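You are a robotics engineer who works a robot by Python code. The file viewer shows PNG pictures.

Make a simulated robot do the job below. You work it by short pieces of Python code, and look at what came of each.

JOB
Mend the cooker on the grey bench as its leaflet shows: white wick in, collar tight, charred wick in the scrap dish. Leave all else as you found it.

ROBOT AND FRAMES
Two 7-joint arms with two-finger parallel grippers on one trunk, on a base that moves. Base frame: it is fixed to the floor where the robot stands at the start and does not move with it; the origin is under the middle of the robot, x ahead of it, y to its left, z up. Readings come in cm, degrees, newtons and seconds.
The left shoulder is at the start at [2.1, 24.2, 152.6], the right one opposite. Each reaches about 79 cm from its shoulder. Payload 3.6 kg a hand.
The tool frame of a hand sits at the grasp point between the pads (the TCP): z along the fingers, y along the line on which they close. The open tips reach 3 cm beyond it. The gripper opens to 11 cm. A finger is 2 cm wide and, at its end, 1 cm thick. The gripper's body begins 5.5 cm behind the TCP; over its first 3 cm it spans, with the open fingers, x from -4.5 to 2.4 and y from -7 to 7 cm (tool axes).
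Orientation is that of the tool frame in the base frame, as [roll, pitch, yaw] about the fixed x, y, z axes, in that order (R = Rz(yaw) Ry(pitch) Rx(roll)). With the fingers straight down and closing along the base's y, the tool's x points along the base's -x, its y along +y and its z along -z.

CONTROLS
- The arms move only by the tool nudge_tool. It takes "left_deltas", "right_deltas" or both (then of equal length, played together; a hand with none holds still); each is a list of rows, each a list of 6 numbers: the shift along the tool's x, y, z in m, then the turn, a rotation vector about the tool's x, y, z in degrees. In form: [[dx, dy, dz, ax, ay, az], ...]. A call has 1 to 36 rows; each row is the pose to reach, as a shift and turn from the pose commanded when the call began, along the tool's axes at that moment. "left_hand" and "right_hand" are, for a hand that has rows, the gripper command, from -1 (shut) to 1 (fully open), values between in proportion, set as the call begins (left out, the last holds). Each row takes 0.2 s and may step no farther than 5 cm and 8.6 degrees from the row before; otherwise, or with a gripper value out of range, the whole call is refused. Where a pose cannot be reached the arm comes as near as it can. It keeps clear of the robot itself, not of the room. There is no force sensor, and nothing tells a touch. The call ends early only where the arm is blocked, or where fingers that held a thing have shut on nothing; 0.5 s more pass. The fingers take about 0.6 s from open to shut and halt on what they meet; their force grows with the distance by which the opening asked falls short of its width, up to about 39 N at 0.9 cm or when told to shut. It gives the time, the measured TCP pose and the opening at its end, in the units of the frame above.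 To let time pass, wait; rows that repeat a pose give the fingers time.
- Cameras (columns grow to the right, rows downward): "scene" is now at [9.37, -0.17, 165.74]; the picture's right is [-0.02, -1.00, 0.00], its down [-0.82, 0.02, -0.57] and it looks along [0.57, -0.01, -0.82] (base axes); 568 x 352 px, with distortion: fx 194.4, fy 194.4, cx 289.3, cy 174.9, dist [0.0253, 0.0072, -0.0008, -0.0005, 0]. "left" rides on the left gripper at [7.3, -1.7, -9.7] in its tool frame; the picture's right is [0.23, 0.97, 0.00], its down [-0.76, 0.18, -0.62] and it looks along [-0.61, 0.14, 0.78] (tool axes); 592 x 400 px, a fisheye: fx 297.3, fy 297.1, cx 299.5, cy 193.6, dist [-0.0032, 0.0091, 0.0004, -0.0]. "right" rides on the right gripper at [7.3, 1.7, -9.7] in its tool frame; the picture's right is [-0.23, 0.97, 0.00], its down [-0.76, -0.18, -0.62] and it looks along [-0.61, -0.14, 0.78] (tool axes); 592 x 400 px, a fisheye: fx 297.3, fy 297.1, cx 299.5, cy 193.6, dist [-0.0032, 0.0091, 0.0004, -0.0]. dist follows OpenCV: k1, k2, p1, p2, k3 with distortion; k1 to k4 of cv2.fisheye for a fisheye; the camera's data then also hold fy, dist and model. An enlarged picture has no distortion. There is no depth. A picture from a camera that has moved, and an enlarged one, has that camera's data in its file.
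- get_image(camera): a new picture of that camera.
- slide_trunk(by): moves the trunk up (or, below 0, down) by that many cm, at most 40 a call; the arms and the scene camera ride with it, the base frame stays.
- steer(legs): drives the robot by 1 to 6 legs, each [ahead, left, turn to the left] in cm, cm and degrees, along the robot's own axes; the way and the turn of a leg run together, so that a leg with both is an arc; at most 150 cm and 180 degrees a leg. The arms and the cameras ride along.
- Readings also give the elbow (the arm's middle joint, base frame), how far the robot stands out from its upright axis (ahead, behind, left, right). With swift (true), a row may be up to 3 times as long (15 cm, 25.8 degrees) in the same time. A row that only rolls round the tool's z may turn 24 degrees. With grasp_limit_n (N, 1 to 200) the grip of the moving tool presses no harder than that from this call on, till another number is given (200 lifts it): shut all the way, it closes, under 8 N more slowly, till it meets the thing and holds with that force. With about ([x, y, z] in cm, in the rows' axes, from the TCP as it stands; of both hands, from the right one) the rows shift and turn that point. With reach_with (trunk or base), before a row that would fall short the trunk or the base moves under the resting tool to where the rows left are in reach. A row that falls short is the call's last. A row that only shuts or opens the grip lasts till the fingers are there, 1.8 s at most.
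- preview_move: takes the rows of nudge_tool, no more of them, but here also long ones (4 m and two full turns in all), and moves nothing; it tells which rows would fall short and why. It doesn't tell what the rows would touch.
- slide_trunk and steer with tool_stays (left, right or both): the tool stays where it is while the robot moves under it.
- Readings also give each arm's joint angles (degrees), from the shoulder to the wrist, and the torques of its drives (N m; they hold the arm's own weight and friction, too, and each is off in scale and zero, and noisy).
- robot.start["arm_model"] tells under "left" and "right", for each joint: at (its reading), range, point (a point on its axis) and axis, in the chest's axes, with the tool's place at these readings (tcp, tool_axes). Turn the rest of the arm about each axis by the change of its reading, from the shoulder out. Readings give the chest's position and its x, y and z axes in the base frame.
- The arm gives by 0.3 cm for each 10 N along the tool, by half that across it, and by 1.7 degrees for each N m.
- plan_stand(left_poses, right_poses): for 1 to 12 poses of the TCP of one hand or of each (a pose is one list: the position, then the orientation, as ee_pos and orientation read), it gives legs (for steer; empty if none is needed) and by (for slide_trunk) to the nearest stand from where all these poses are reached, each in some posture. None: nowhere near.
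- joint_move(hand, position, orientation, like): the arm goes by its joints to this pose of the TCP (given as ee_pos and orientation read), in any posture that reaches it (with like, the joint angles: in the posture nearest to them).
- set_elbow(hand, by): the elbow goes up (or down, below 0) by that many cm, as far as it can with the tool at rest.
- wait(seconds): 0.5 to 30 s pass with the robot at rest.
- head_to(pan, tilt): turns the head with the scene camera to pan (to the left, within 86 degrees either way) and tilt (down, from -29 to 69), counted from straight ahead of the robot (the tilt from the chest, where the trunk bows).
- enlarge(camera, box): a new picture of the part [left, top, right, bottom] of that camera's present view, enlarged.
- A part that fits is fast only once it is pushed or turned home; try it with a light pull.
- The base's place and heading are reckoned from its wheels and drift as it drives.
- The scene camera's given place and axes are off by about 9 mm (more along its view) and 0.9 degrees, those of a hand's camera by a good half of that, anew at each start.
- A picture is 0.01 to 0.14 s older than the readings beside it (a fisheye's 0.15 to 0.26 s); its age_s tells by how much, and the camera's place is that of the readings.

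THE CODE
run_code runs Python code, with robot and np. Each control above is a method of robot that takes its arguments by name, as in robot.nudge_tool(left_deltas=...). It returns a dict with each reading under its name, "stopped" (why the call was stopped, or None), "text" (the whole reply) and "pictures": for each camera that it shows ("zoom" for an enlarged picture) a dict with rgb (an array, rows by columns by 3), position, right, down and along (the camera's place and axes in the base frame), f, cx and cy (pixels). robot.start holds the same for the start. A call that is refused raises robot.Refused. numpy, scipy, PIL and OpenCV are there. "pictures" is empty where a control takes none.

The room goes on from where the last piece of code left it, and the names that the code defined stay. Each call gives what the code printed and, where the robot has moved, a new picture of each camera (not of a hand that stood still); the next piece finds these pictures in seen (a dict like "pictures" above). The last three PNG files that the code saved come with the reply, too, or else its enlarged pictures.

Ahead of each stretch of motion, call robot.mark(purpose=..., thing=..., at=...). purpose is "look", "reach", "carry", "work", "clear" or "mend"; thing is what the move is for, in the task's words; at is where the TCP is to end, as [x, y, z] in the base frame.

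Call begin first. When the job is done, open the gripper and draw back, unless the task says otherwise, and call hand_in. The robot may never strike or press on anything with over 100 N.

Request:
begin()

```text
The code runs in /workdir/runs/start0.
clock: 0.0
left_ee_pos: [38.67, 14.32, 109.6]
left_orientation: [179.9, 0.0, -180.0]
left_opening: 10.97
left_joint angles: [11.6, -4.2, -13.7, 95.5, 50.6, -137.3, 65.9]
left_joint torques: [10.36, -1.38, 0.32, 4.61, 0.08, -0.23, 0.16]
left_elbow: [11.07, 20.97, 122.63]
right_ee_pos: [47.29, -24.57, 115.84]
right_orientation: [179.9, -0.1, 180.0]
right_opening: 11.03
right_joint angles: [30.2, -11.3, 14.6, 84.0, 105.6, 143.2, 109.7]
right_joint torques: [13.41, 0.01, -3.35, 5.28, 0.17, -0.19, -0.35]
right_elbow: [19.81, -18.6, 127.47]
trunk travel left (down, up): [-63.9, 12.4]
robot x, y, heading: [-0.52, 0.35, 0.1]
stands out: [52.9, 27.0, 29.9, 31.6]
chest position: [0.25, -0.09, 152.56]
chest axes: [[1.0, 0.0, -0.004], [0.0, 1.0, 0.0], [0.004, 0.0, 1.0]]
head pan, tilt: [-1.2, 55.3]
at 0 s; pictures: scene, right, left
```

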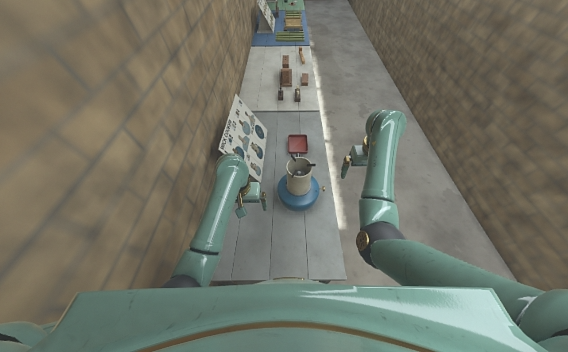

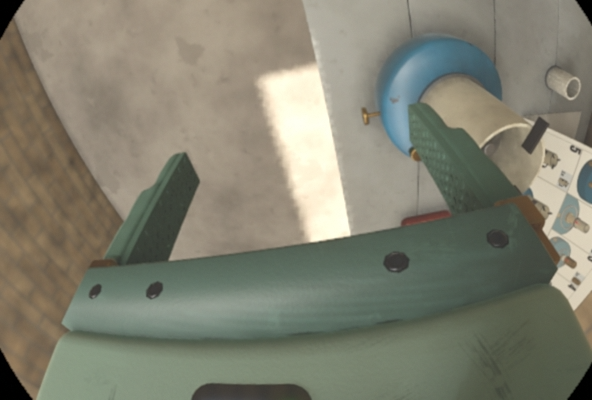

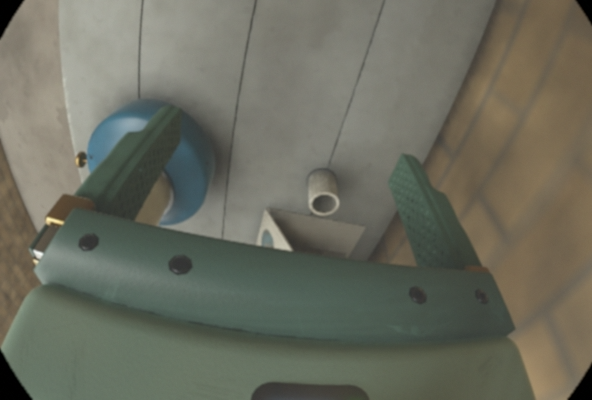

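```python
print(robot.start.keys())
print(robot.start['arm_model'])
for k,v in robot.start['pictures'].items():
    print(k,{a:b for a,b in v.items() if a!='rgb'})
r=robot.enlarge(camera='scene',box=[205,85,285,205])
r=robot.enlarge(camera='scene',box=[260,125,340,220])
r=robot.enlarge(camera='right',box=[492,100,592,320])
```

```text
dict_keys(['stopped', 'text', 'clock', 'left_ee_pos', 'left_orientation', 'left_opening', 'left_joint angles', 'left_joint torques', 'left_elbow', 'right_ee_pos', 'right_orientation', 'right_opening', 'right_joint angles', 'right_joint torques', 'right_elbow', 'trunk travel left (down, up)', 'robot x, y, heading', 'stands out', 'chest position', 'chest axes', 'head pan, tilt', 'pictures', 'arm_model'])
{'left': {'at': [11.59, -4.2, -13.69, 95.47, 50.64, -137.34, 65.86], 'range': [[-66.0, 170.0], [-23.0, 147.0], [-147.0, 147.0], [2.0, 144.0], [-164.0, 164.0], [-164.0, 164.0], [-172.0, 172.0]], 'point': [[1.95, 17.37, 0.03], [1.95, 24.17, 0.03], [3.82, 23.49, -9.12], [10.97, 21.2, -29.83], [20.34, 18.82, -29.8], [38.45, 14.36, -23.84], [38.47, 14.36, -29.34]], 'axis': [[0.0, -1.0, 0.0], [0.9795, 0.0, 0.2013], [-0.2007, 0.0732, 0.9769], [-0.2462, -0.969, 0.022], [-0.9247, 0.228, -0.3047], [-0.792, -0.3542, 0.4972], [-0.0037, 0.0, 1.0]], 'slides': [False, False, False, False, False, False, False], 'tcp': [38.52, 14.36, -42.84], 'tool_axes': [[-1.0, 0.0, -0.0037], [0.0, 1.0, 0.0], [0.0037, 0.0, -1.0]]}, 'right': {'at': [30.22, -11.3, 14.62, 84.0, 105.61, 143.16, 109.72], 'range': [[-66.0, 170.0], [-23.0, 147.0], [-147.0, 147.0], [2.0, 144.0], [-164.0, 164.0], [-164.0, 164.0], [-172.0, 172.0]], 'point': [[1.95, -17.36, 0.03], [1.95, -24.17, 0.03], [6.57, -22.33, -7.9], [19.86, -18.77, -25.11], [29.4, -20.21, -24.44], [47.18, -24.63, -17.52], [47.2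, -24.63, -23.02]], 'axis': [[0.0, -1.0, 0.0], [-0.8639, 0.0, -0.5036], [0.4938, 0.196, -0.8472], [-0.1226, -0.9488, -0.291], [0.9078, -0.2257, 0.3536], [0.8172, 0.2924, -0.4967], [0.0041, 0.0003, -1.0]], 'slides': [False, False, False, False, False, False, False], 'tcp': [47.26, -24.63, -36.52], 'tool_axes': [[-1.0, 0.0, -0.0041], [0.0, 1.0, 0.0003], [0.0041, 0.0003, -1.0]]}}
scene {'position': array([  9.37,  -0.17, 165.74]), 'right': array([-0.0209, -0.9998,  0.    ]), 'down': array([-0.8217,  0.0172, -0.5697]), 'along': array([ 0.5696, -0.0119, -0.8219]), 'f': 194.4, 'cx': 289.3, 'cy': 174.9, 'fy': 194.4, 'dist': array([ 0.0253,  0.0072, -0.0008, -0.0005,  0.    ]), 'model': 'radial', 'age_s': 0.048}
right {'position': array([ 39.95, -22.95, 125.51]), 'right': array([2.258e-01, 9.742e-01, 1.000e-04]), 'down': array([ 0.7622, -0.1767,  0.6227]), 'along': array([ 0.6066, -0.1405, -0.7824]), 'f': 297.3, 'cx': 299.5, 'cy': 193.6, 'fy': 297.1, 'dist': array([-0.0032,  0.0091,  0.0004, -0.    ]), 'model': 'fisheye', 'age_s': 0.225}
left {'position': array([ 31.3 ,  12.58, 119.43]), 'right': array([-2.263e-01,  9.740e-01, -1.000e-04]), 'down': array([0.7622, 0.1772, 0.6226]), 'along': array([ 0.6065,  0.1408, -0.7825]), 'f': 297.3, 'cx': 299.5, 'cy': 193.6, 'fy': 297.1, 'dist': array([-0.0032,  0.0091,  0.0004, -0.    ]), 'model': 'fisheye', 'age_s': 0.22}
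at 0 s; pictures: 002_zoom.png, 003_zoom.png, 004_zoom.png
```

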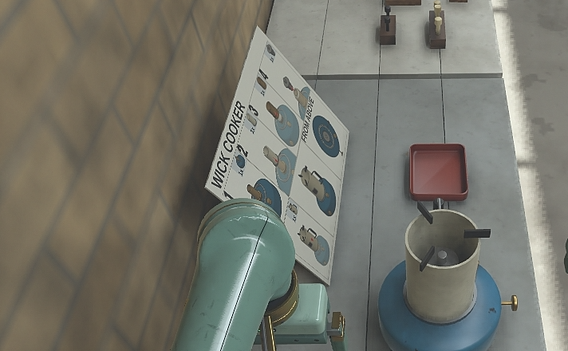

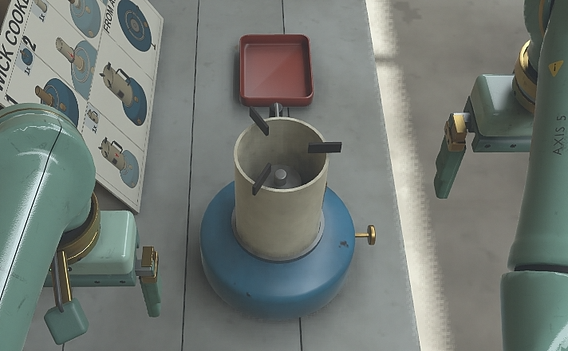

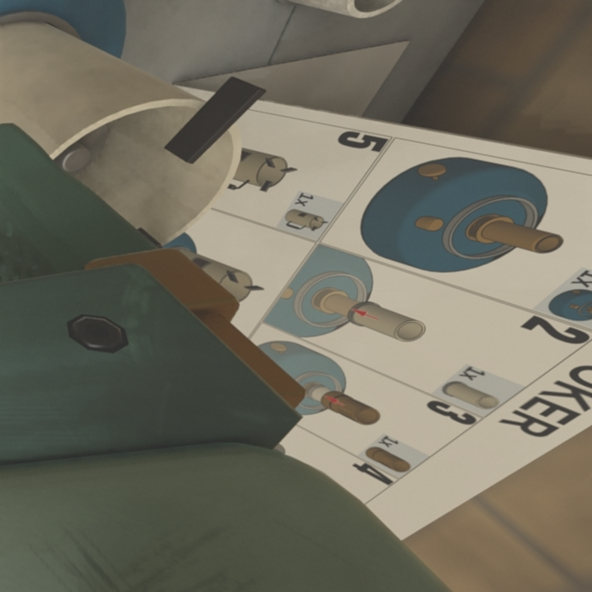

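```python
import cv2
from PIL import Image
def save(name,a): Image.fromarray(np.asarray(a).astype(np.uint8)).save(name)
def Z(cam,box):
    r=robot.enlarge(camera=cam,box=box); return r['pictures']['zoom']
z=Z('scene',[215,90,275,150]); print({a:b for a,b in z.items() if a!='rgb'}, z['rgb'].shape)
z2=Z('scene',[215,135,275,190])
z3=Z('scene',[235,110,275,150])
save('a.png',cv2.resize(np.rot90(z['rgb'],-1),None,fx=2,fy=2,interpolation=cv2.INTER_CUBIC))
save('b.png',cv2.resize(np.rot90(z2['rgb'],-1),None,fx=2,fy=2,interpolation=cv2.INTER_CUBIC))
z4=Z('right',[522,130,592,290])
save('c.png',cv2.resize(np.rot90(z4['rgb'],1),None,fx=2,fy=2,interpolation=cv2.INTER_CUBIC))
```

```text
{'position': array([  9.37,  -0.17, 165.74]), 'right': array([-0.0209, -0.9998,  0.    ]), 'down': array([-0.8217,  0.0172, -0.5697]), 'along': array([ 0.5696, -0.0119, -0.8219]), 'f': 1145.4, 'cx': 543.3, 'cy': 496.8, 'age_s': 0.048} (351, 568, 3)
at 0 s; pictures: a.png, b.png, c.png
```

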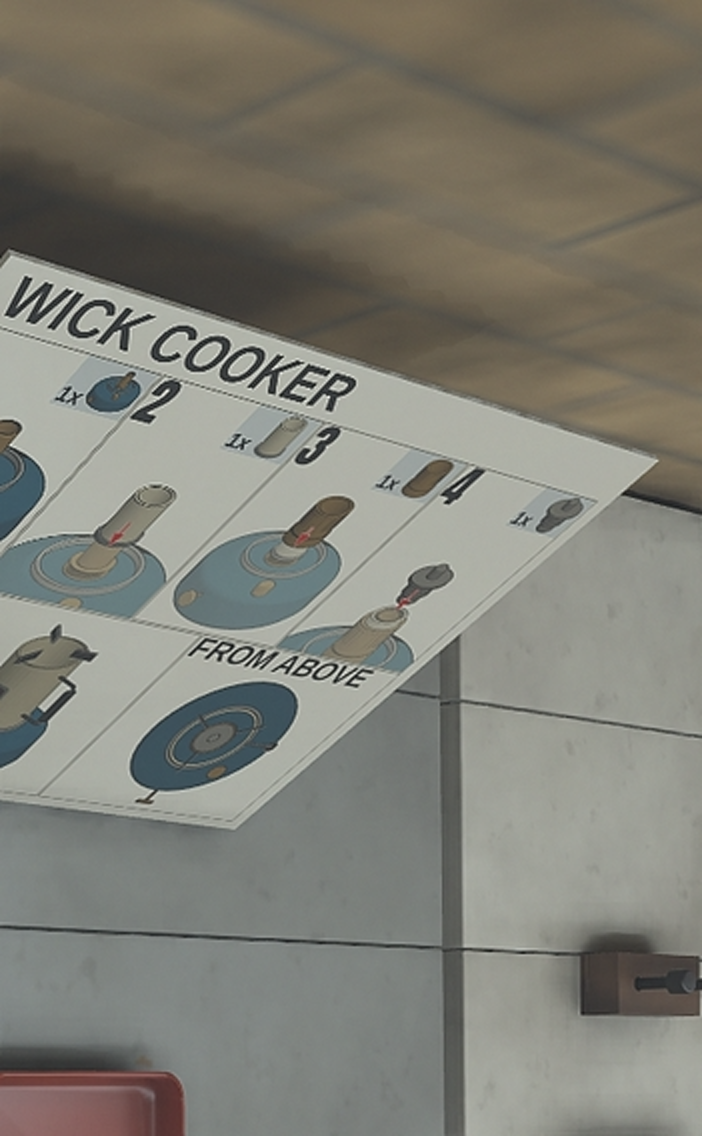

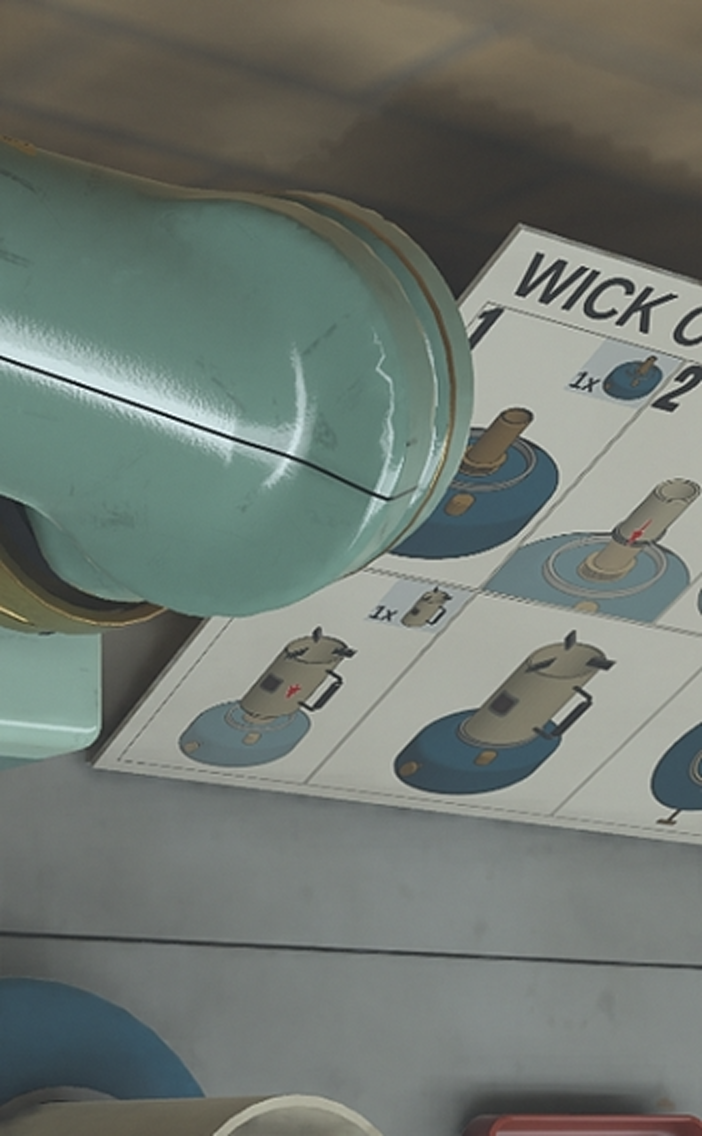

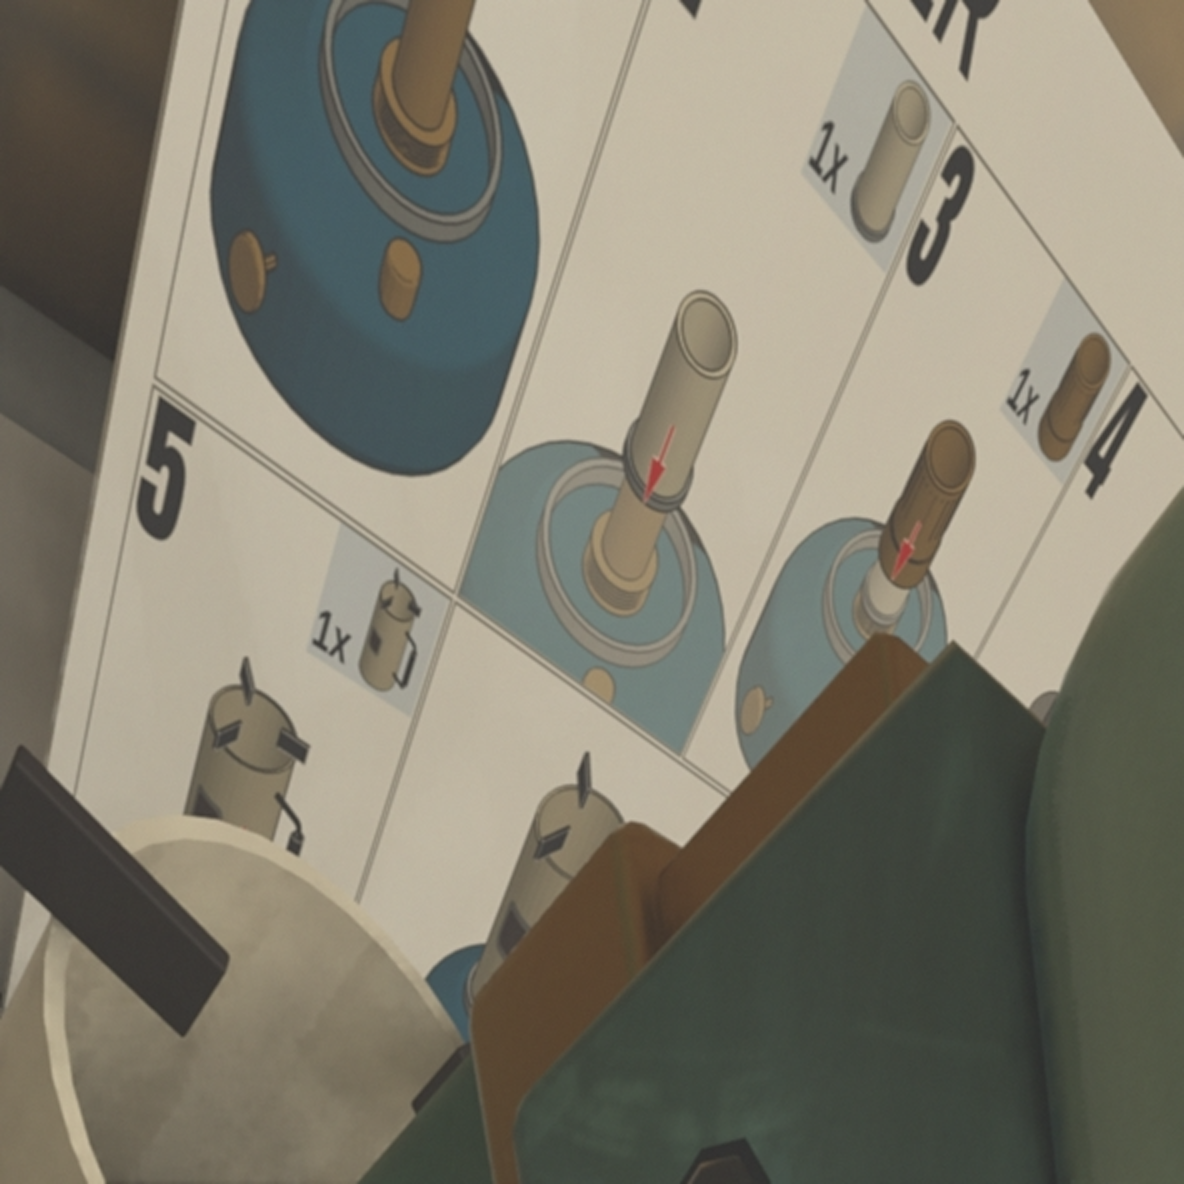

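```python
from scipy.spatial.transform import Rotation as Rot
def up(p,name,s=2,rot=0):
    save(name,cv2.resize(np.ascontiguousarray(np.rot90(p['rgb'],rot)),None,fx=s,fy=s,interpolation=cv2.INTER_CUBIC))
def ray(p,u,v):
    if 'model' in p and p.get('dist') is not None:
        K=np.array([[p['f'],0,p['cx']],[0,p.get('fy',p['f']),p['cy']],[0,0,1]])
        pt=np.array([[[u,v]]],float)
        if p['model']=='fisheye': x,y=cv2.fisheye.undistortPoints(pt,K,np.array(p['dist'],float))[0,0]
        else: x,y=cv2.undistortPoints(pt,K,np.array(p['dist'],float))[0,0]
    else:
        x,y=(u-p['cx'])/p['f'],(v-p['cy'])/p['f']
    d=x*np.array(p['right'])+y*np.array(p['down'])+np.array(p['along'])
    return np.array(p['position'],float),d/np.linalg.norm(d)
def proj(p,P):
    d=np.atleast_2d(np.array(P,float))-p['position']
    c=np.stack([d@p['right'],d@p['down'],d@p['along']],1)
    if 'model' in p and p.get('dist') is not None:
        K=np.array([[p['f'],0,p['cx']],[0,p.get('fy',p['f']),p['cy']],[0,0,1]])
        if p['model']=='fisheye': o=cv2.fisheye.projectPoints(c[None],np.zeros(3),np.zeros(3),K,np.array(p['dist'],float))[0][0]
        else: o=cv2.projectPoints(c,np.zeros(3),np.zeros(3),K,np.array(p['dist'],float))[0][:,0]
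    else: o=np.stack([c[:,0]/c[:,2]*p['f']+p['cx'],c[:,1]/c[:,2]*p['f']+p['cy']],1)
    return o if np.ndim(P)>1 else o[0]
def onz(p,u,v,z):
    o,d=ray(p,u,v); return o+d*(z-o[2])/d[2]
def tri(*obs):
    A=np.zeros((3,3));b=np.zeros(3);rs=[]
    for p,u,v in obs:
        o,d=ray(p,u,v);M=np.eye(3)-np.outer(d,d);A+=M;b+=M@o;rs.append((o,M))
    P=np.linalg.solve(A,b);return P,[float(np.linalg.norm(M@(P-o))) for o,M in rs]
np.set_printoptions(precision=2,suppress=True,linewidth=150)
S0=Z('scene',[270,150,330,215]);R0=Z('right',[355,20,555,220]);L0=Z('left',[285,155,360,230])
up(S0,'a.png');up(R0,'b.png');up(L0,'c.png')
for z in (S0,R0,L0):print({a:b for a,b in z.items() if a!='rgb'}, z['rgb'].shape)
```

```text
{'position': array([  9.37,  -0.17, 165.74]), 'right': array([-0.02, -1.  ,  0.  ]), 'down': array([-0.82,  0.02, -0.57]), 'along': array([ 0.57, -0.01, -0.82]), 'f': 1050.5, 'cx': 226.1, 'cy': 134.2, 'age_s': 0.048} (351, 568, 3)
{'position': array([ 39.95, -22.95, 125.51]), 'right': array([0.23, 0.97, 0.  ]), 'down': array([ 0.76, -0.18,  0.62]), 'along': array([ 0.61, -0.14, -0.78]), 'f': 496.5, 'cx': -94.2, 'cy': 499.3, 'age_s': 0.225} (592, 592, 3)
{'position': array([ 31.3 ,  12.58, 119.43]), 'right': array([-0.23,  0.97, -0.  ]), 'down': array([0.76, 0.18, 0.62]), 'along': array([ 0.61,  0.14, -0.78]), 'f': 2208.4, 'cx': 120.7, 'cy': 304.2, 'age_s': 0.22} (592, 592, 3)
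at 0 s; pictures: a.png, b.png, c.png
```

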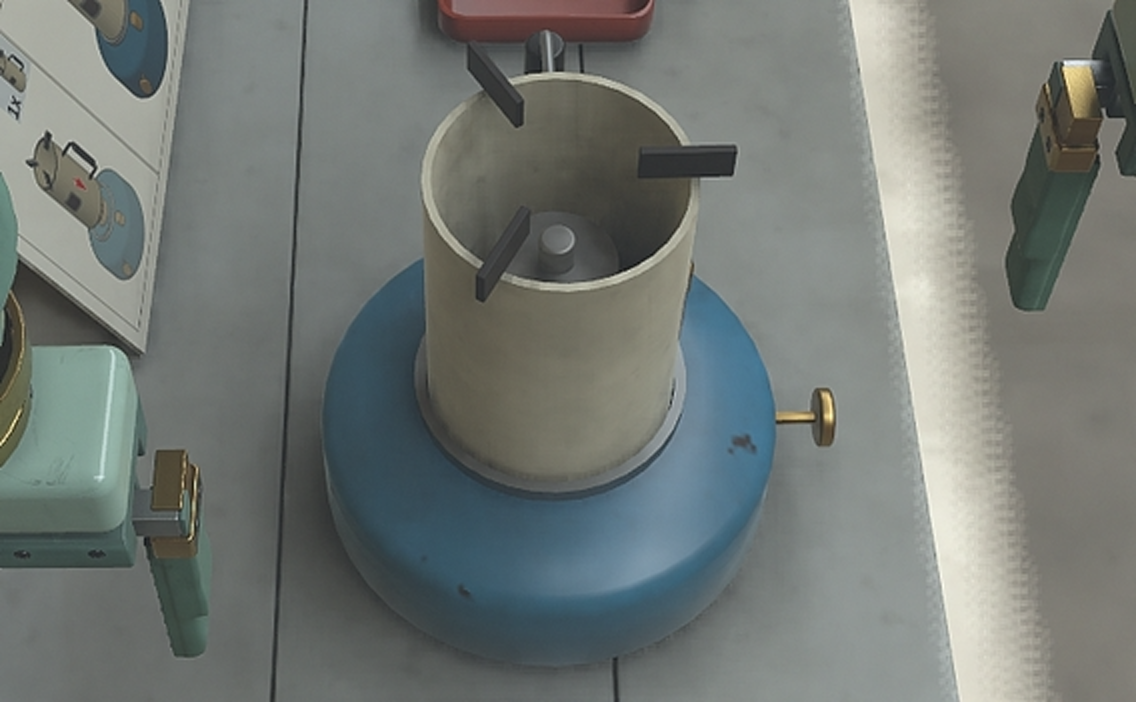

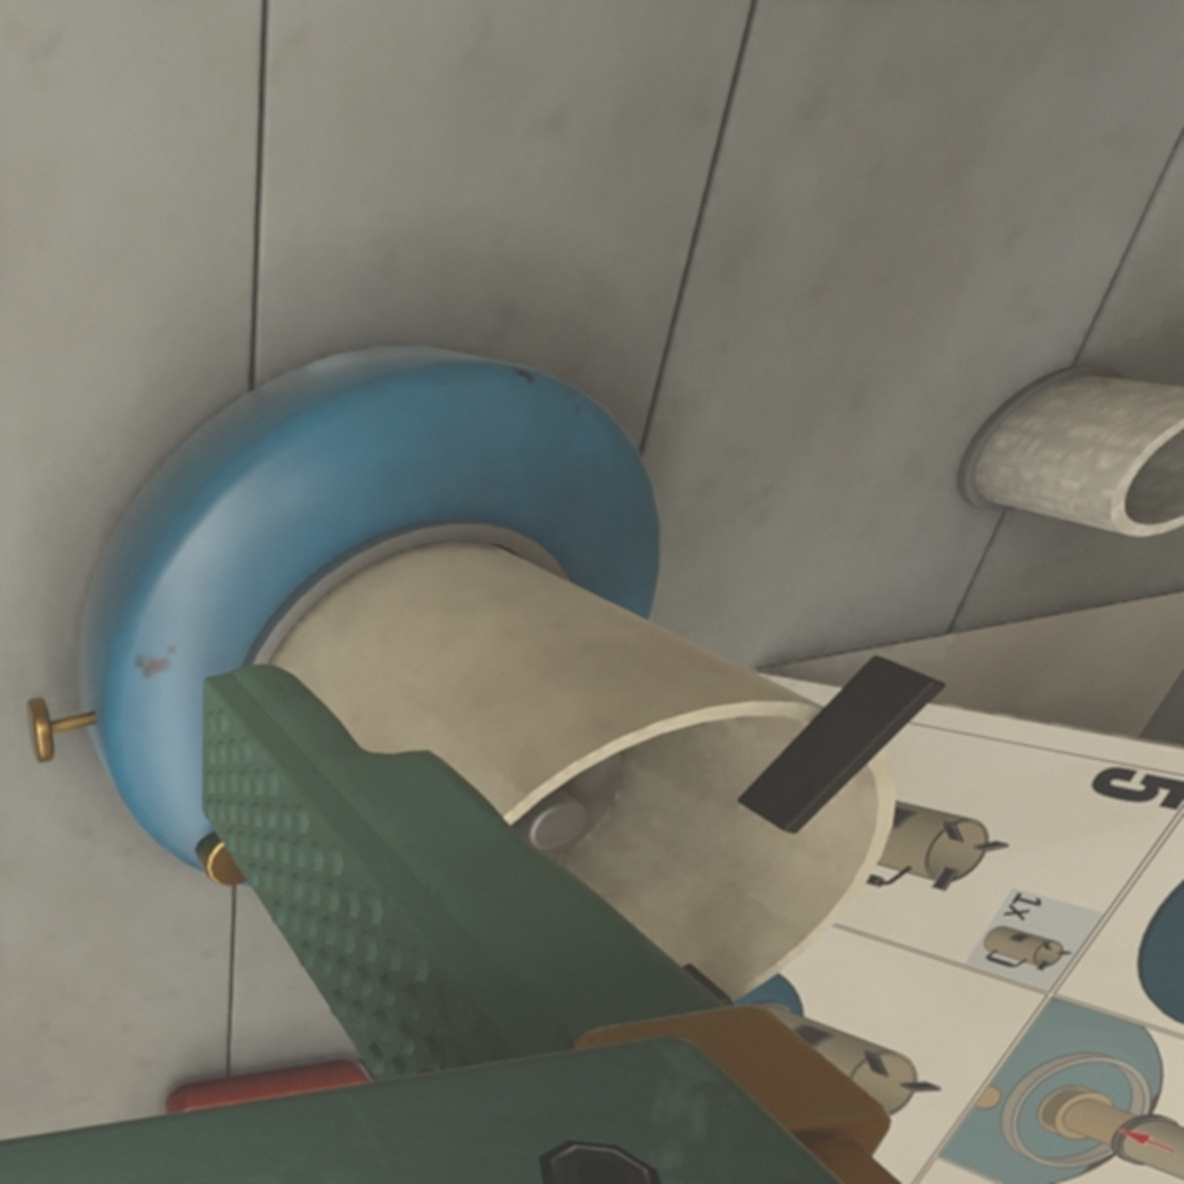

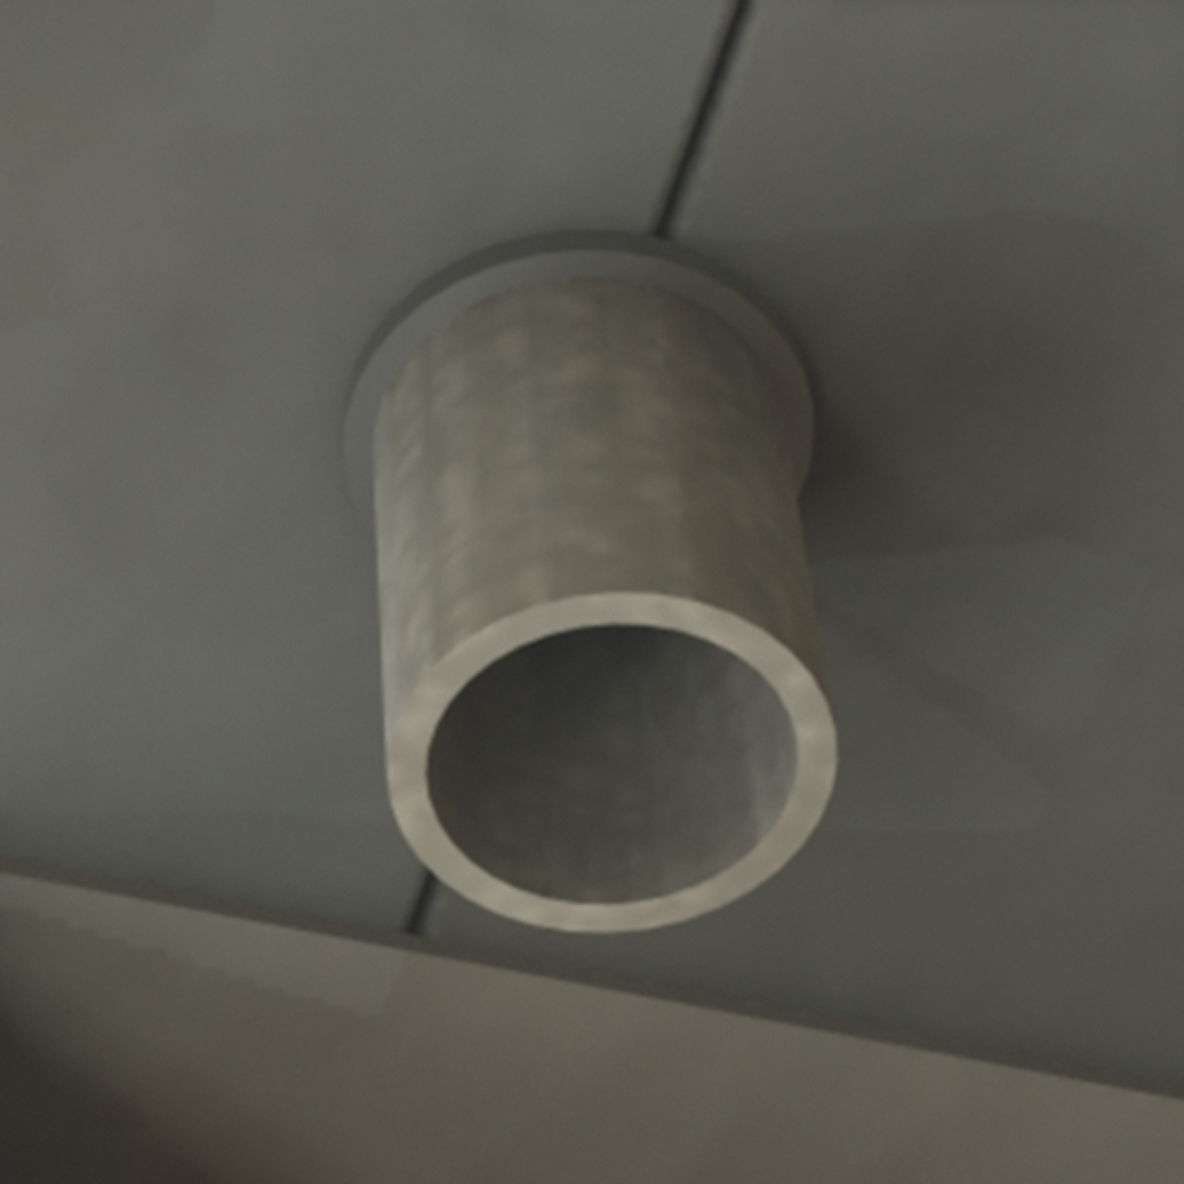

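```python
def h(p,u,v,s=2): return (p,(u+.5)/s-.5,(v+.5)/s-.5)
print('spreader',tri(h(S0,557,238),h(R0,556,826)))
print('knob',tri(h(S0,824,417),h(R0,41,730)))
print('spot',tri(h(S0,742,441),h(R0,152,664)))
print('spot2',tri(h(S0,465,591),h(R0,526,376)))
print('spot3',tri(h(S0,424,559),h(R0,577,409)))
print('leaflet corner',tri(h(S0,146,354),h(R0,757,668)))
print('prong outer top',tri(h(S0,480,277),h(R0,942,684)))
print('prong inner top',tri(h(S0,525,208),h(R0,793,831)))
R1=Z('right',[525,45,592,125]);L1=Z('left',[65,85,225,235]);S1=Z('scene',[275,125,325,175])
up(R1,'a.png');up(L1,'b.png');up(S1,'c.png')
```

```text
spreader (array([57.62, -5.24, 99.59]), [0.8411435248292628, 0.8411435248292329])
knob (array([ 58.3 , -17.62,  84.63]), [1.0168625299657277, 1.0168625299657468])
spot (array([ 55.69, -13.45,  86.82]), [0.856698491979911, 0.8566984919799224])
spot2 (array([48.8 , -1.21, 86.66]), [0.8198304085749418, 0.8198304085749358])
spot3 (array([50.1 ,  0.44, 87.07]), [0.8022230984890939, 0.8022230984890901])
leaflet corner (array([63.53, 13.24, 82.56]), [0.9005450481886519, 0.9005450481886496])
prong outer top (array([ 52.06,  -1.98, 104.98]), [0.7775817251792305, 0.7775817251792322])
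prong inner top (array([ 55.05,  -3.76, 105.06]), [0.8216688177338702, 0.8216688177338711])
at 0 s; pictures: a.png, b.png, c.png
```

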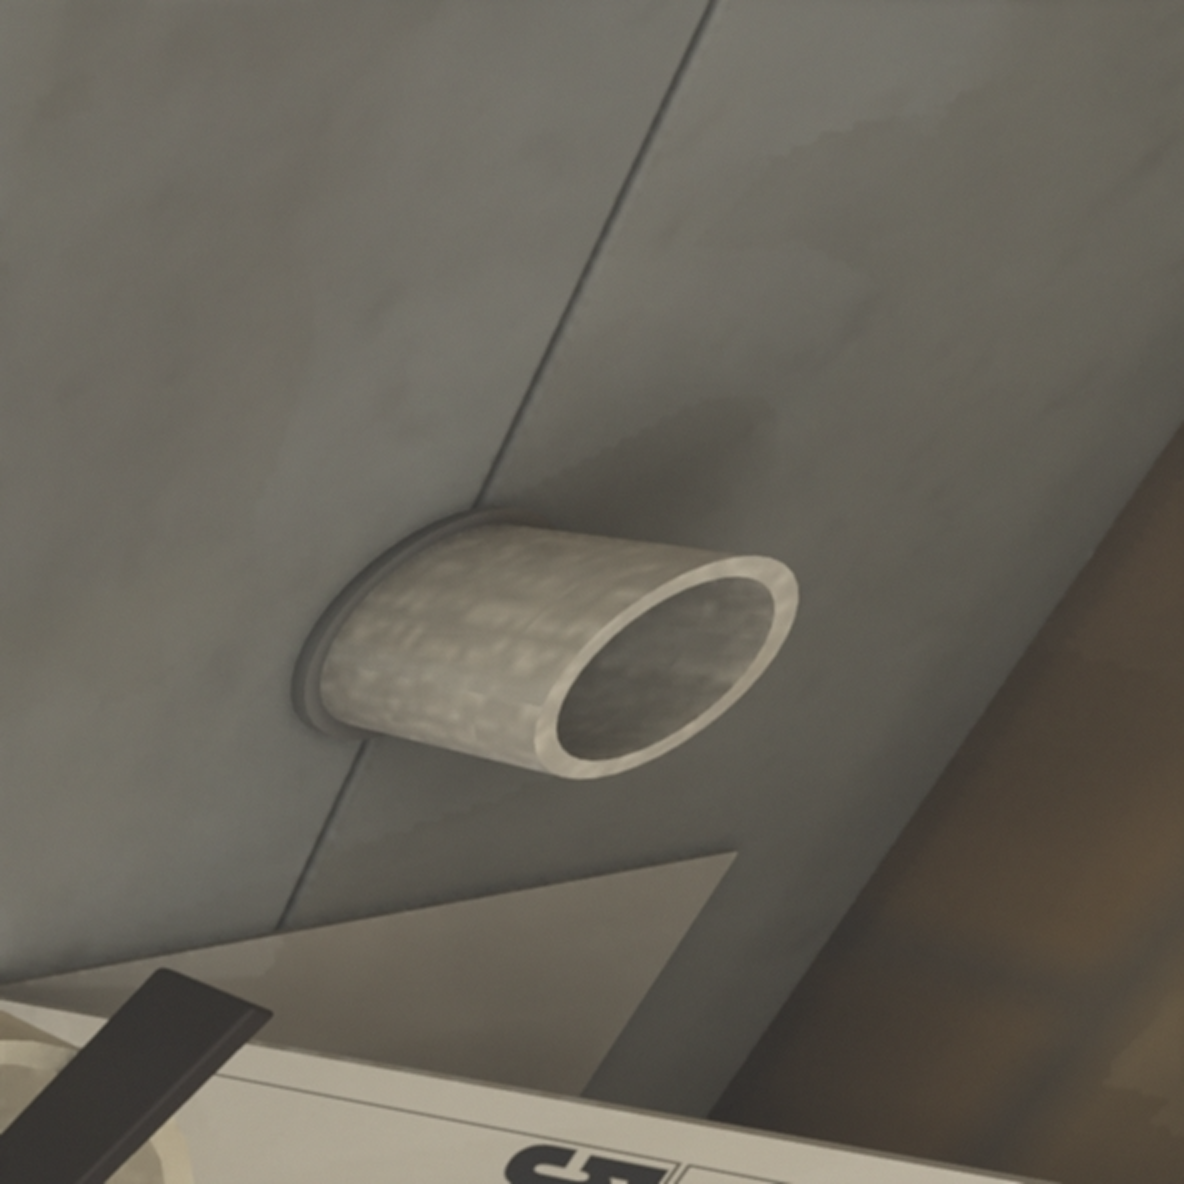

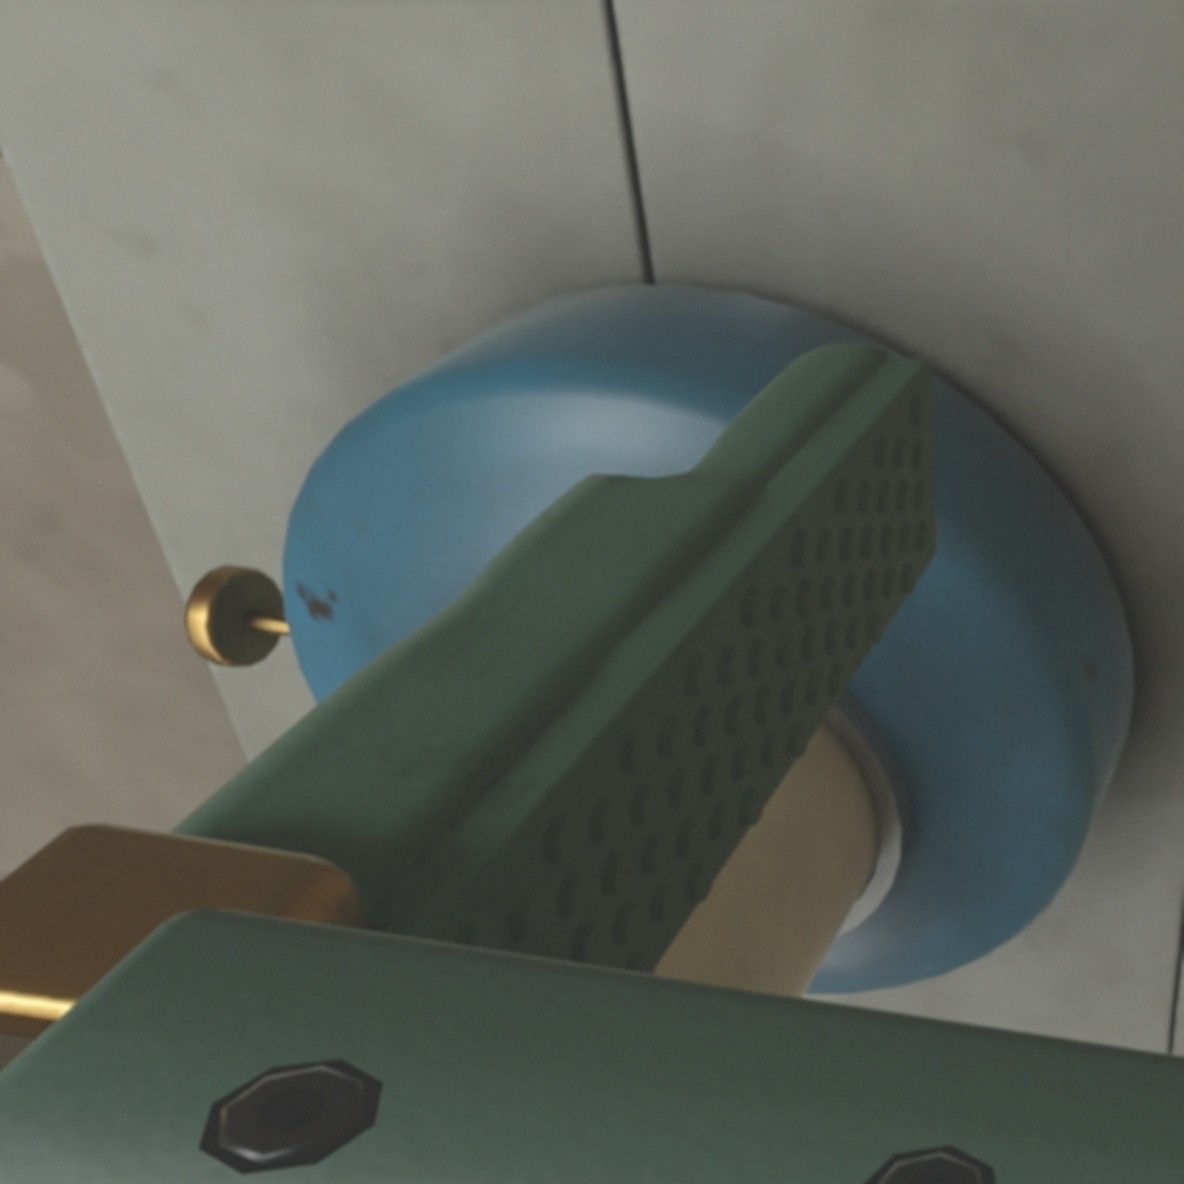

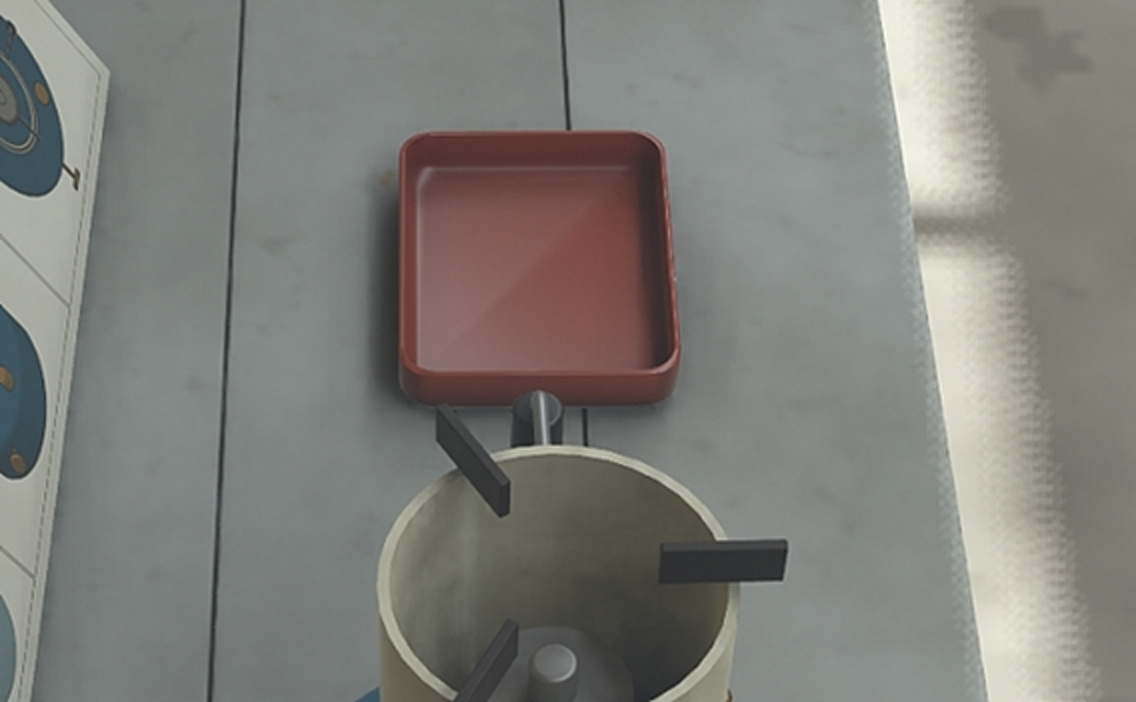

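```python
print('wick top',tri(h(L0,612,762),h(R1,666,667)))
print('spot LR',tri(h(L1,317,605),h(R0,152,664)))
print('spot LS',tri(h(L1,317,605),h(S0,742,441)))
print('knob LR',tri(h(L1,234,616),h(R0,41,730)))
print('seam-wick',tri(h(L0,662,236),h(R1,475,508)))
print('seam-leaflet',tri(h(L0,412,934),h(R1,281,929)))
L2=Z('left',[245,190,375,270]);up(L2,'a.png')
S2=Z('scene',[205,190,355,290]);up(S2,'b.png')
S3=Z('scene',[190,60,380,290]);up(S3,'c.png')
```

```text
wick top (array([57.63, 22.38, 86.84]), [0.027192676735977972, 0.027192676735968004])
spot LR (array([ 56.18, -13.34,  87.69]), [0.023087774076019956, 0.0230877740760357])
spot LS (array([ 55.22, -13.33,  87.61]), [0.8352509446275711, 0.8352509446275779])
knob LR (array([ 58.89, -17.43,  85.46]), [0.09339314244112923, 0.09339314244111341])
seam-wick (array([55.27, 22.64, 81.03]), [0.023333166702033198, 0.02333316670205096])
seam-leaflet (array([65.36, 22.55, 81.19]), [0.09067098216852007, 0.09067098216854326])
at 0 s; pictures: a.png, b.png, c.png
```

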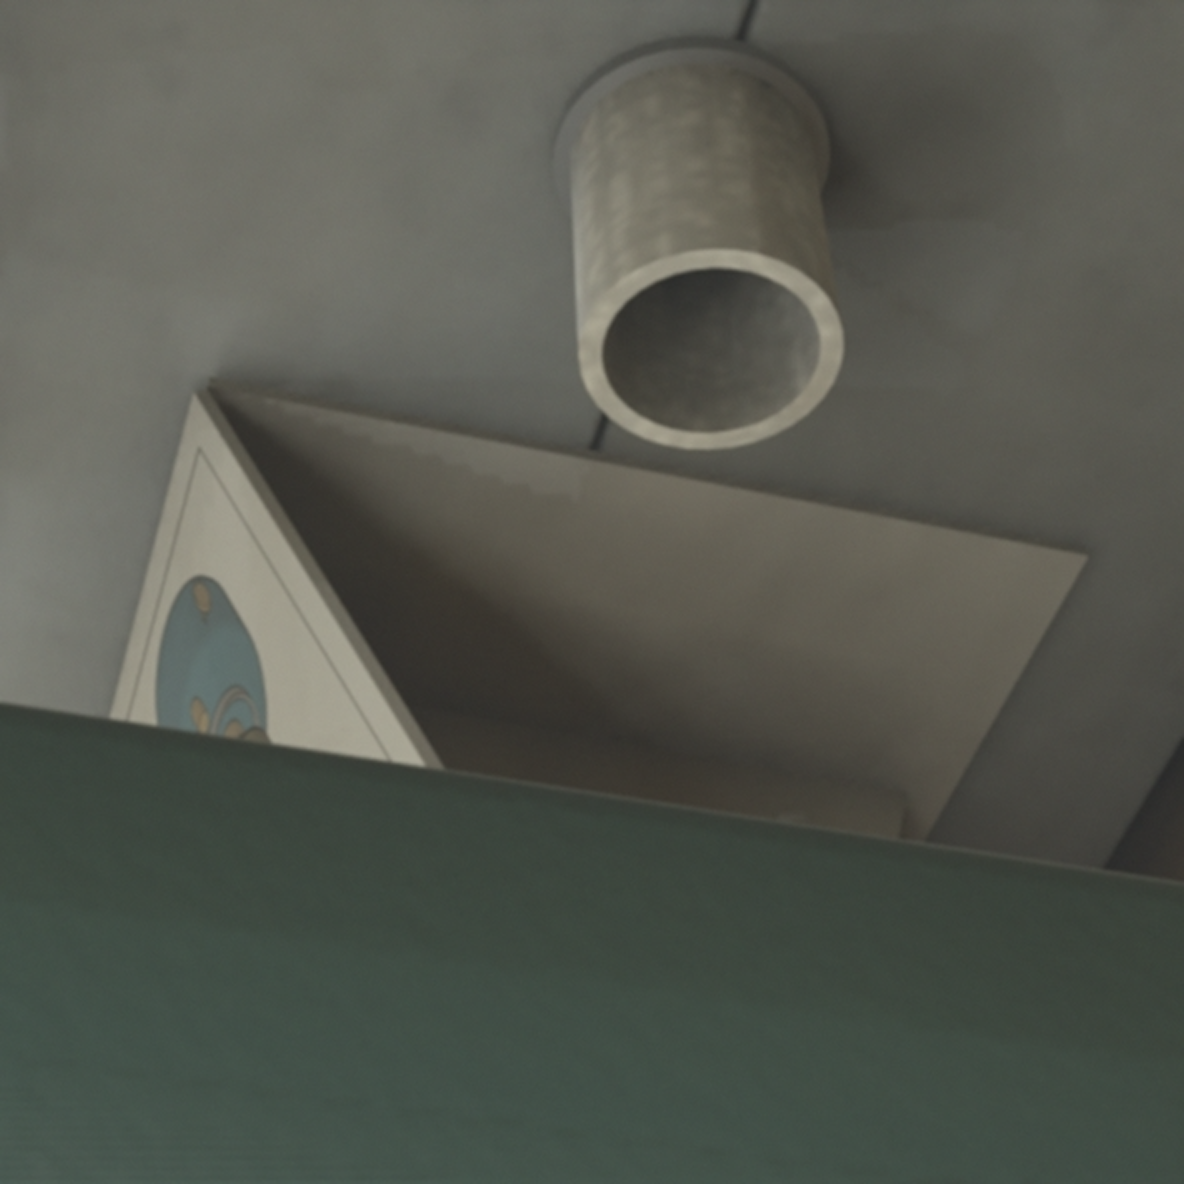

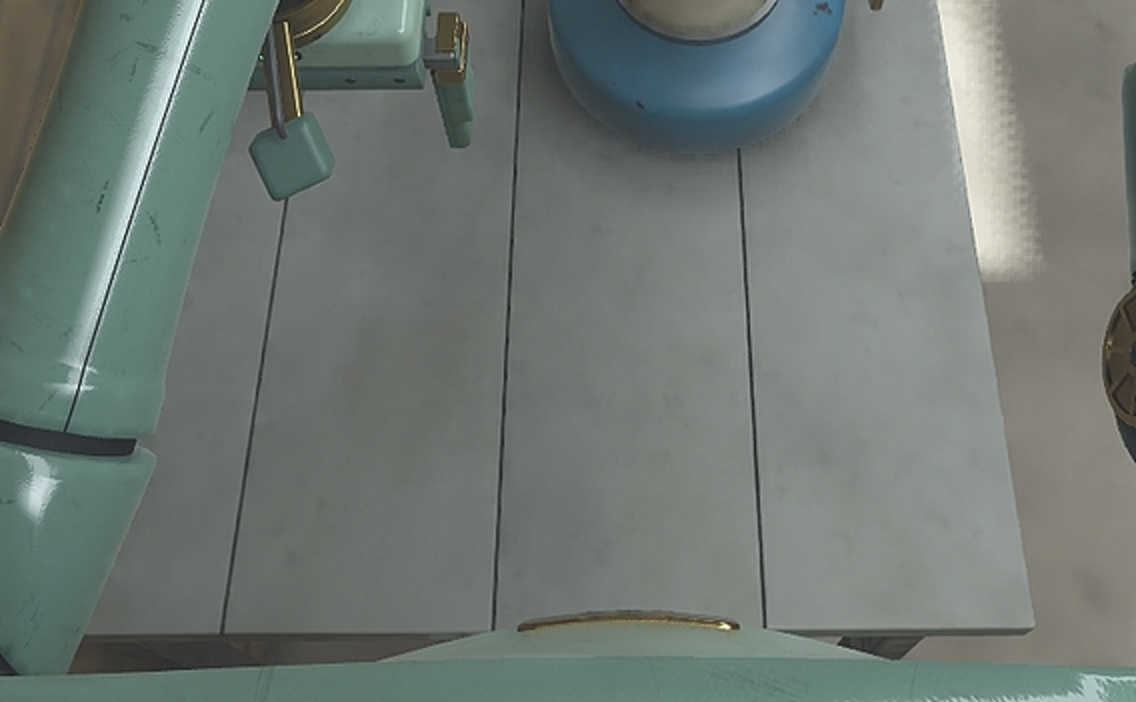

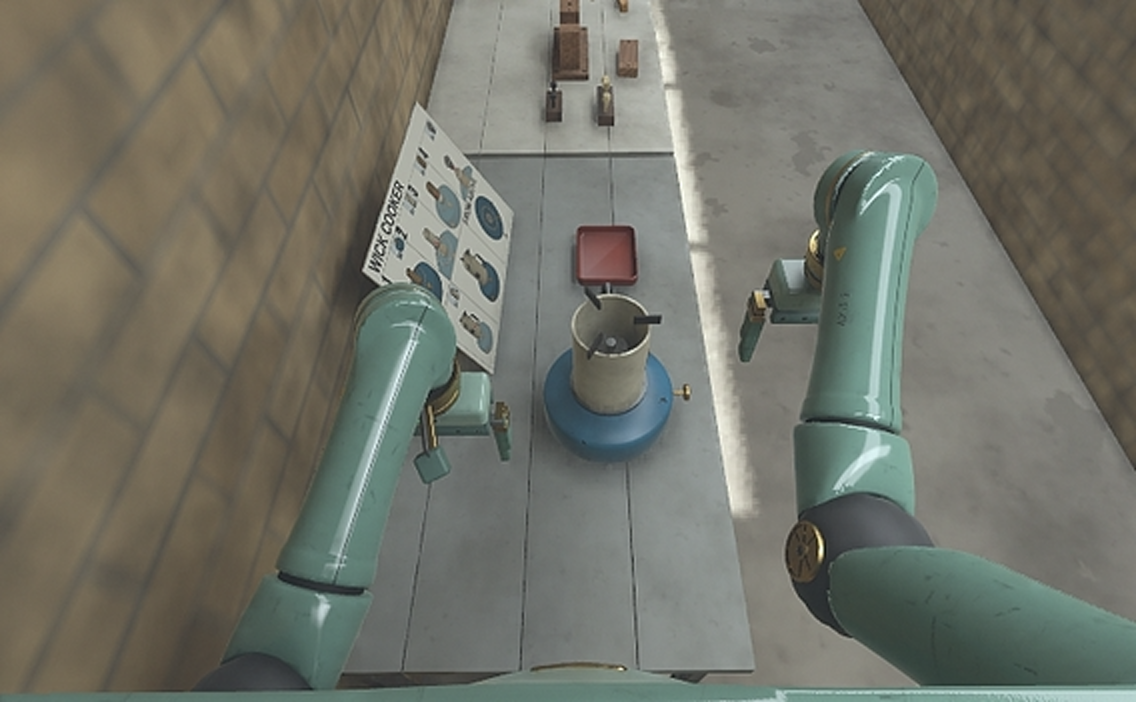

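```python
ZB=81.1
def hz(p,u,v,z,s=2): return onz(*h(p,u,v,s),z)
print('bench near corner',hz(S2,1033,630,ZB),hz(S2,222,633,ZB))
print('bench far',hz(S3,674,155,ZB))
print('leaflet base',tri(h(L2,1088,555),h(R1,737,852)),tri(h(L2,198,392),h(S0,146,354)))
print('bench left edge',hz(L2,1104,868,ZB),hz(R1,708,1115,ZB))
print('dish',[hz(S1,u,v,ZB+3) for u,v in [(400,133),(664,133),(682,374),(398,374)]])
print('chim rim',[hz(S0,u,v,103.7) for u,v in [(421,180),(700,180),(560,72),(560,292)]])
print('chim rim inner',[hz(S0,u,v,103.7) for u,v in [(431,180),(690,190),(560,80),(560,283)]])
print('handle',[hz(S1,u,v,100) for u,v in [(513,410),(563,410),(538,391)]])
print('tank',[hz(S0,u,v,86) for u,v in [(322,420),(776,420)]],hz(S0,555,667,ZB))
print('spreader',[hz(S0,u,v,100) for u,v in [(541,238),(574,238)]],hz(S0,620,260,98))
print('wick',[hz(L0,u,v,86.84) for u,v in [(387,770),(837,755),(428,768),(797,757)]],[hz(L0,u,v,81.3) for u,v in [(343,440),(815,420)]])
P0=robot.start['pictures']['scene']
print('right wall',onz(P0,430,130,0),onz(P0,520,280,0),onz(P0,360,20,0))
down=[180,0,180]
for name,l,r in [('cooker',None,[[58.5,-5,92]+down,[58.5,-5,120]+down]),('cooker+dish',None,[[58.5,-5,92]+down,[58.5,-5,120]+down,[83,-6,88]+down]),('all',[[57.6,22.4,87]+down,[58.5,-5,92]+down],[[58.5,-5,92]+down,[58.5,-5,120]+down,[83,-6,88]+down]),('nodish',[[57.6,22.4,87]+down,[58.5,-5,92]+down],[[58.5,-5,92]+down,[58.5,-5,120]+down])]:
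    kw={}
    if l: kw['left_poses']=l
    if r: kw['right_poses']=r
    print(name,robot.plan_stand(**kw)['text'])
```

```text
bench near corner [ 18.7  -22.19  81.1 ] [19.48 22.04 81.1 ]
bench far [120.44 -23.18  81.1 ]
leaflet base (array([65.58, 33.08, 81.56]), [0.10435706042605974, 0.10435706042606036]) (array([61.48, 13.56, 84.98]), [0.9286631082614382, 0.9286631082614536])
bench left edge [75.38 37.34 81.1 ] [74.67 37.83 81.1 ]
dish [array([95.26, -1.21, 84.1 ]), array([ 95.03, -12.39,  84.1 ]), array([ 81.48, -12.13,  84.1 ]), array([81.72, -0.89, 84.1 ])]
chim rim [array([ 56.39,   0.02, 103.7 ]), array([ 56.18, -10.3 , 103.7 ]), array([ 61.48,  -5.38, 103.7 ]), array([ 51.28,  -4.87, 103.7 ])]
chim rim inner [array([ 56.39,  -0.35, 103.7 ]), array([ 55.72,  -9.89, 103.7 ]), array([ 61.08,  -5.36, 103.7 ]), array([ 51.67,  -4.89, 103.7 ])]
handle [array([ 66.04,  -4.35, 100.  ]), array([ 66.01,  -5.93, 100.  ]), array([ 66.82,  -5.18, 100.  ])]
tank [array([56.67,  4.59, 86.  ]), array([ 56.25, -15.37,  86.  ])] [46.95 -5.39 81.1 ]
spreader [array([ 56.3 ,  -4.55, 100.  ]), array([ 56.28,  -5.82, 100.  ])] [56.6  -7.74 98.  ]
wick [array([58.19, 20.27, 86.84]), array([57.02, 24.47, 86.84]), array([58.07, 20.65, 86.84]), array([57.13, 24.1 , 86.84])] [array([58.36, 19.97, 81.3 ]), array([56.96, 24.81, 81.3 ])]
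right wall [ 186.71 -174.43    0.  ] [  27.74 -168.12    0.  ] [ 535.36 -166.95    0.  ]
cooker legs: [[7.5, 7.5, 0.0], [0.0, 0.0, 15.0]]
by: -20.0
cooker+dish legs: [[7.5, 7.5, 0.0], [0.0, 0.0, 60.0]]
by: -40.0
all legs: [[52.5, -37.5, 0.0], [0.0, 0.0, 60.0]]
by: -40.0
nodish legs: [[7.5, 7.5, 0.0]]
by: -40.0
at 0 s; pictures: scene
```

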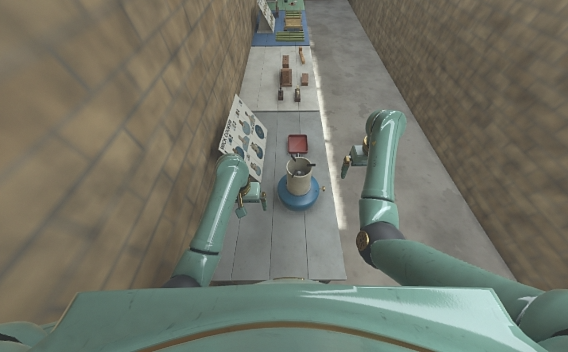

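```python
def eul(R): return list(Rot.from_matrix(R).as_euler('xyz',degrees=True))
def Rm(e): return Rot.from_euler('xyz',e,degrees=True).as_matrix()
def Rz(a): return Rot.from_euler('z',a,degrees=True).as_matrix()
def Ry(a): return Rot.from_euler('y',a,degrees=True).as_matrix()
RD=np.diag([-1.,1,-1])
def ori(head,tilt=0,roll=0):
    # fingers lean from straight down by tilt toward heading; roll about tool z
    return Rz(head)@Ry(-tilt)@RD@Rz(roll)
for x in [52,56,60,64,68,72]:
    r=robot.plan_stand(left_poses=[[x,24.2,86]+eul(ori(0))]);print(x,r['text'].replace('\n',' '))
for x in [60,64,68,72,76]:
    r=robot.plan_stand(left_poses=[[x,20,85]+eul(ori(0,40))]);print(x,r['text'].replace('\n',' '))
for x in [56,60,64]:
    r=robot.preview_move(left_deltas=[[-(x-38.67)/100,0.09,0.235,0,0,0]]);print(r['text'])
print(r.keys())
S4=Z('scene',[300,260,360,300]);up(S4,'a.png')
```

```text
52 legs: [] by: -40.0
56 legs: [] by: -40.0
60 legs: [] by: -50.0
64 legs: [] by: -60.0
68 legs: [[7.5, 7.5, 0.0], [0.0, 0.0, -15.0]] by: -40.0
72 legs: [[7.5, 7.5, 0.0], [0.0, 0.0, -30.0]] by: -40.0
60 legs: [] by: -30.0
64 legs: [] by: -40.0
68 legs: [] by: -40.0
72 legs: [] by: -50.0
76 legs: [] by: -60.0
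left hand would fall short: row 1 (row 1: the arm is stretched; short by 12.3 cm and 0.0 degrees; the last pose is in reach with the trunk moved by -25.0 cm; with reach_with the robot looks for a place from which the rows are in reach)
left hand would fall short: row 1 (row 1: the arm is stretched; short by 15.4 cm and 0.0 degrees; the last pose is in reach with the trunk moved by -35.0 cm; with reach_with the robot looks for a place from which the rows are in reach)
left hand would fall short: row 1 (row 1: the arm is stretched; short by 18.5 cm and 0.0 degrees; the last pose is in reach with the trunk moved by -40.0 cm; with reach_with the robot looks for a place from which the rows are in reach)
dict_keys(['stopped', 'text', 'left hand would fall short', 'pictures'])
at 0 s; pictures: scene, a.png
```

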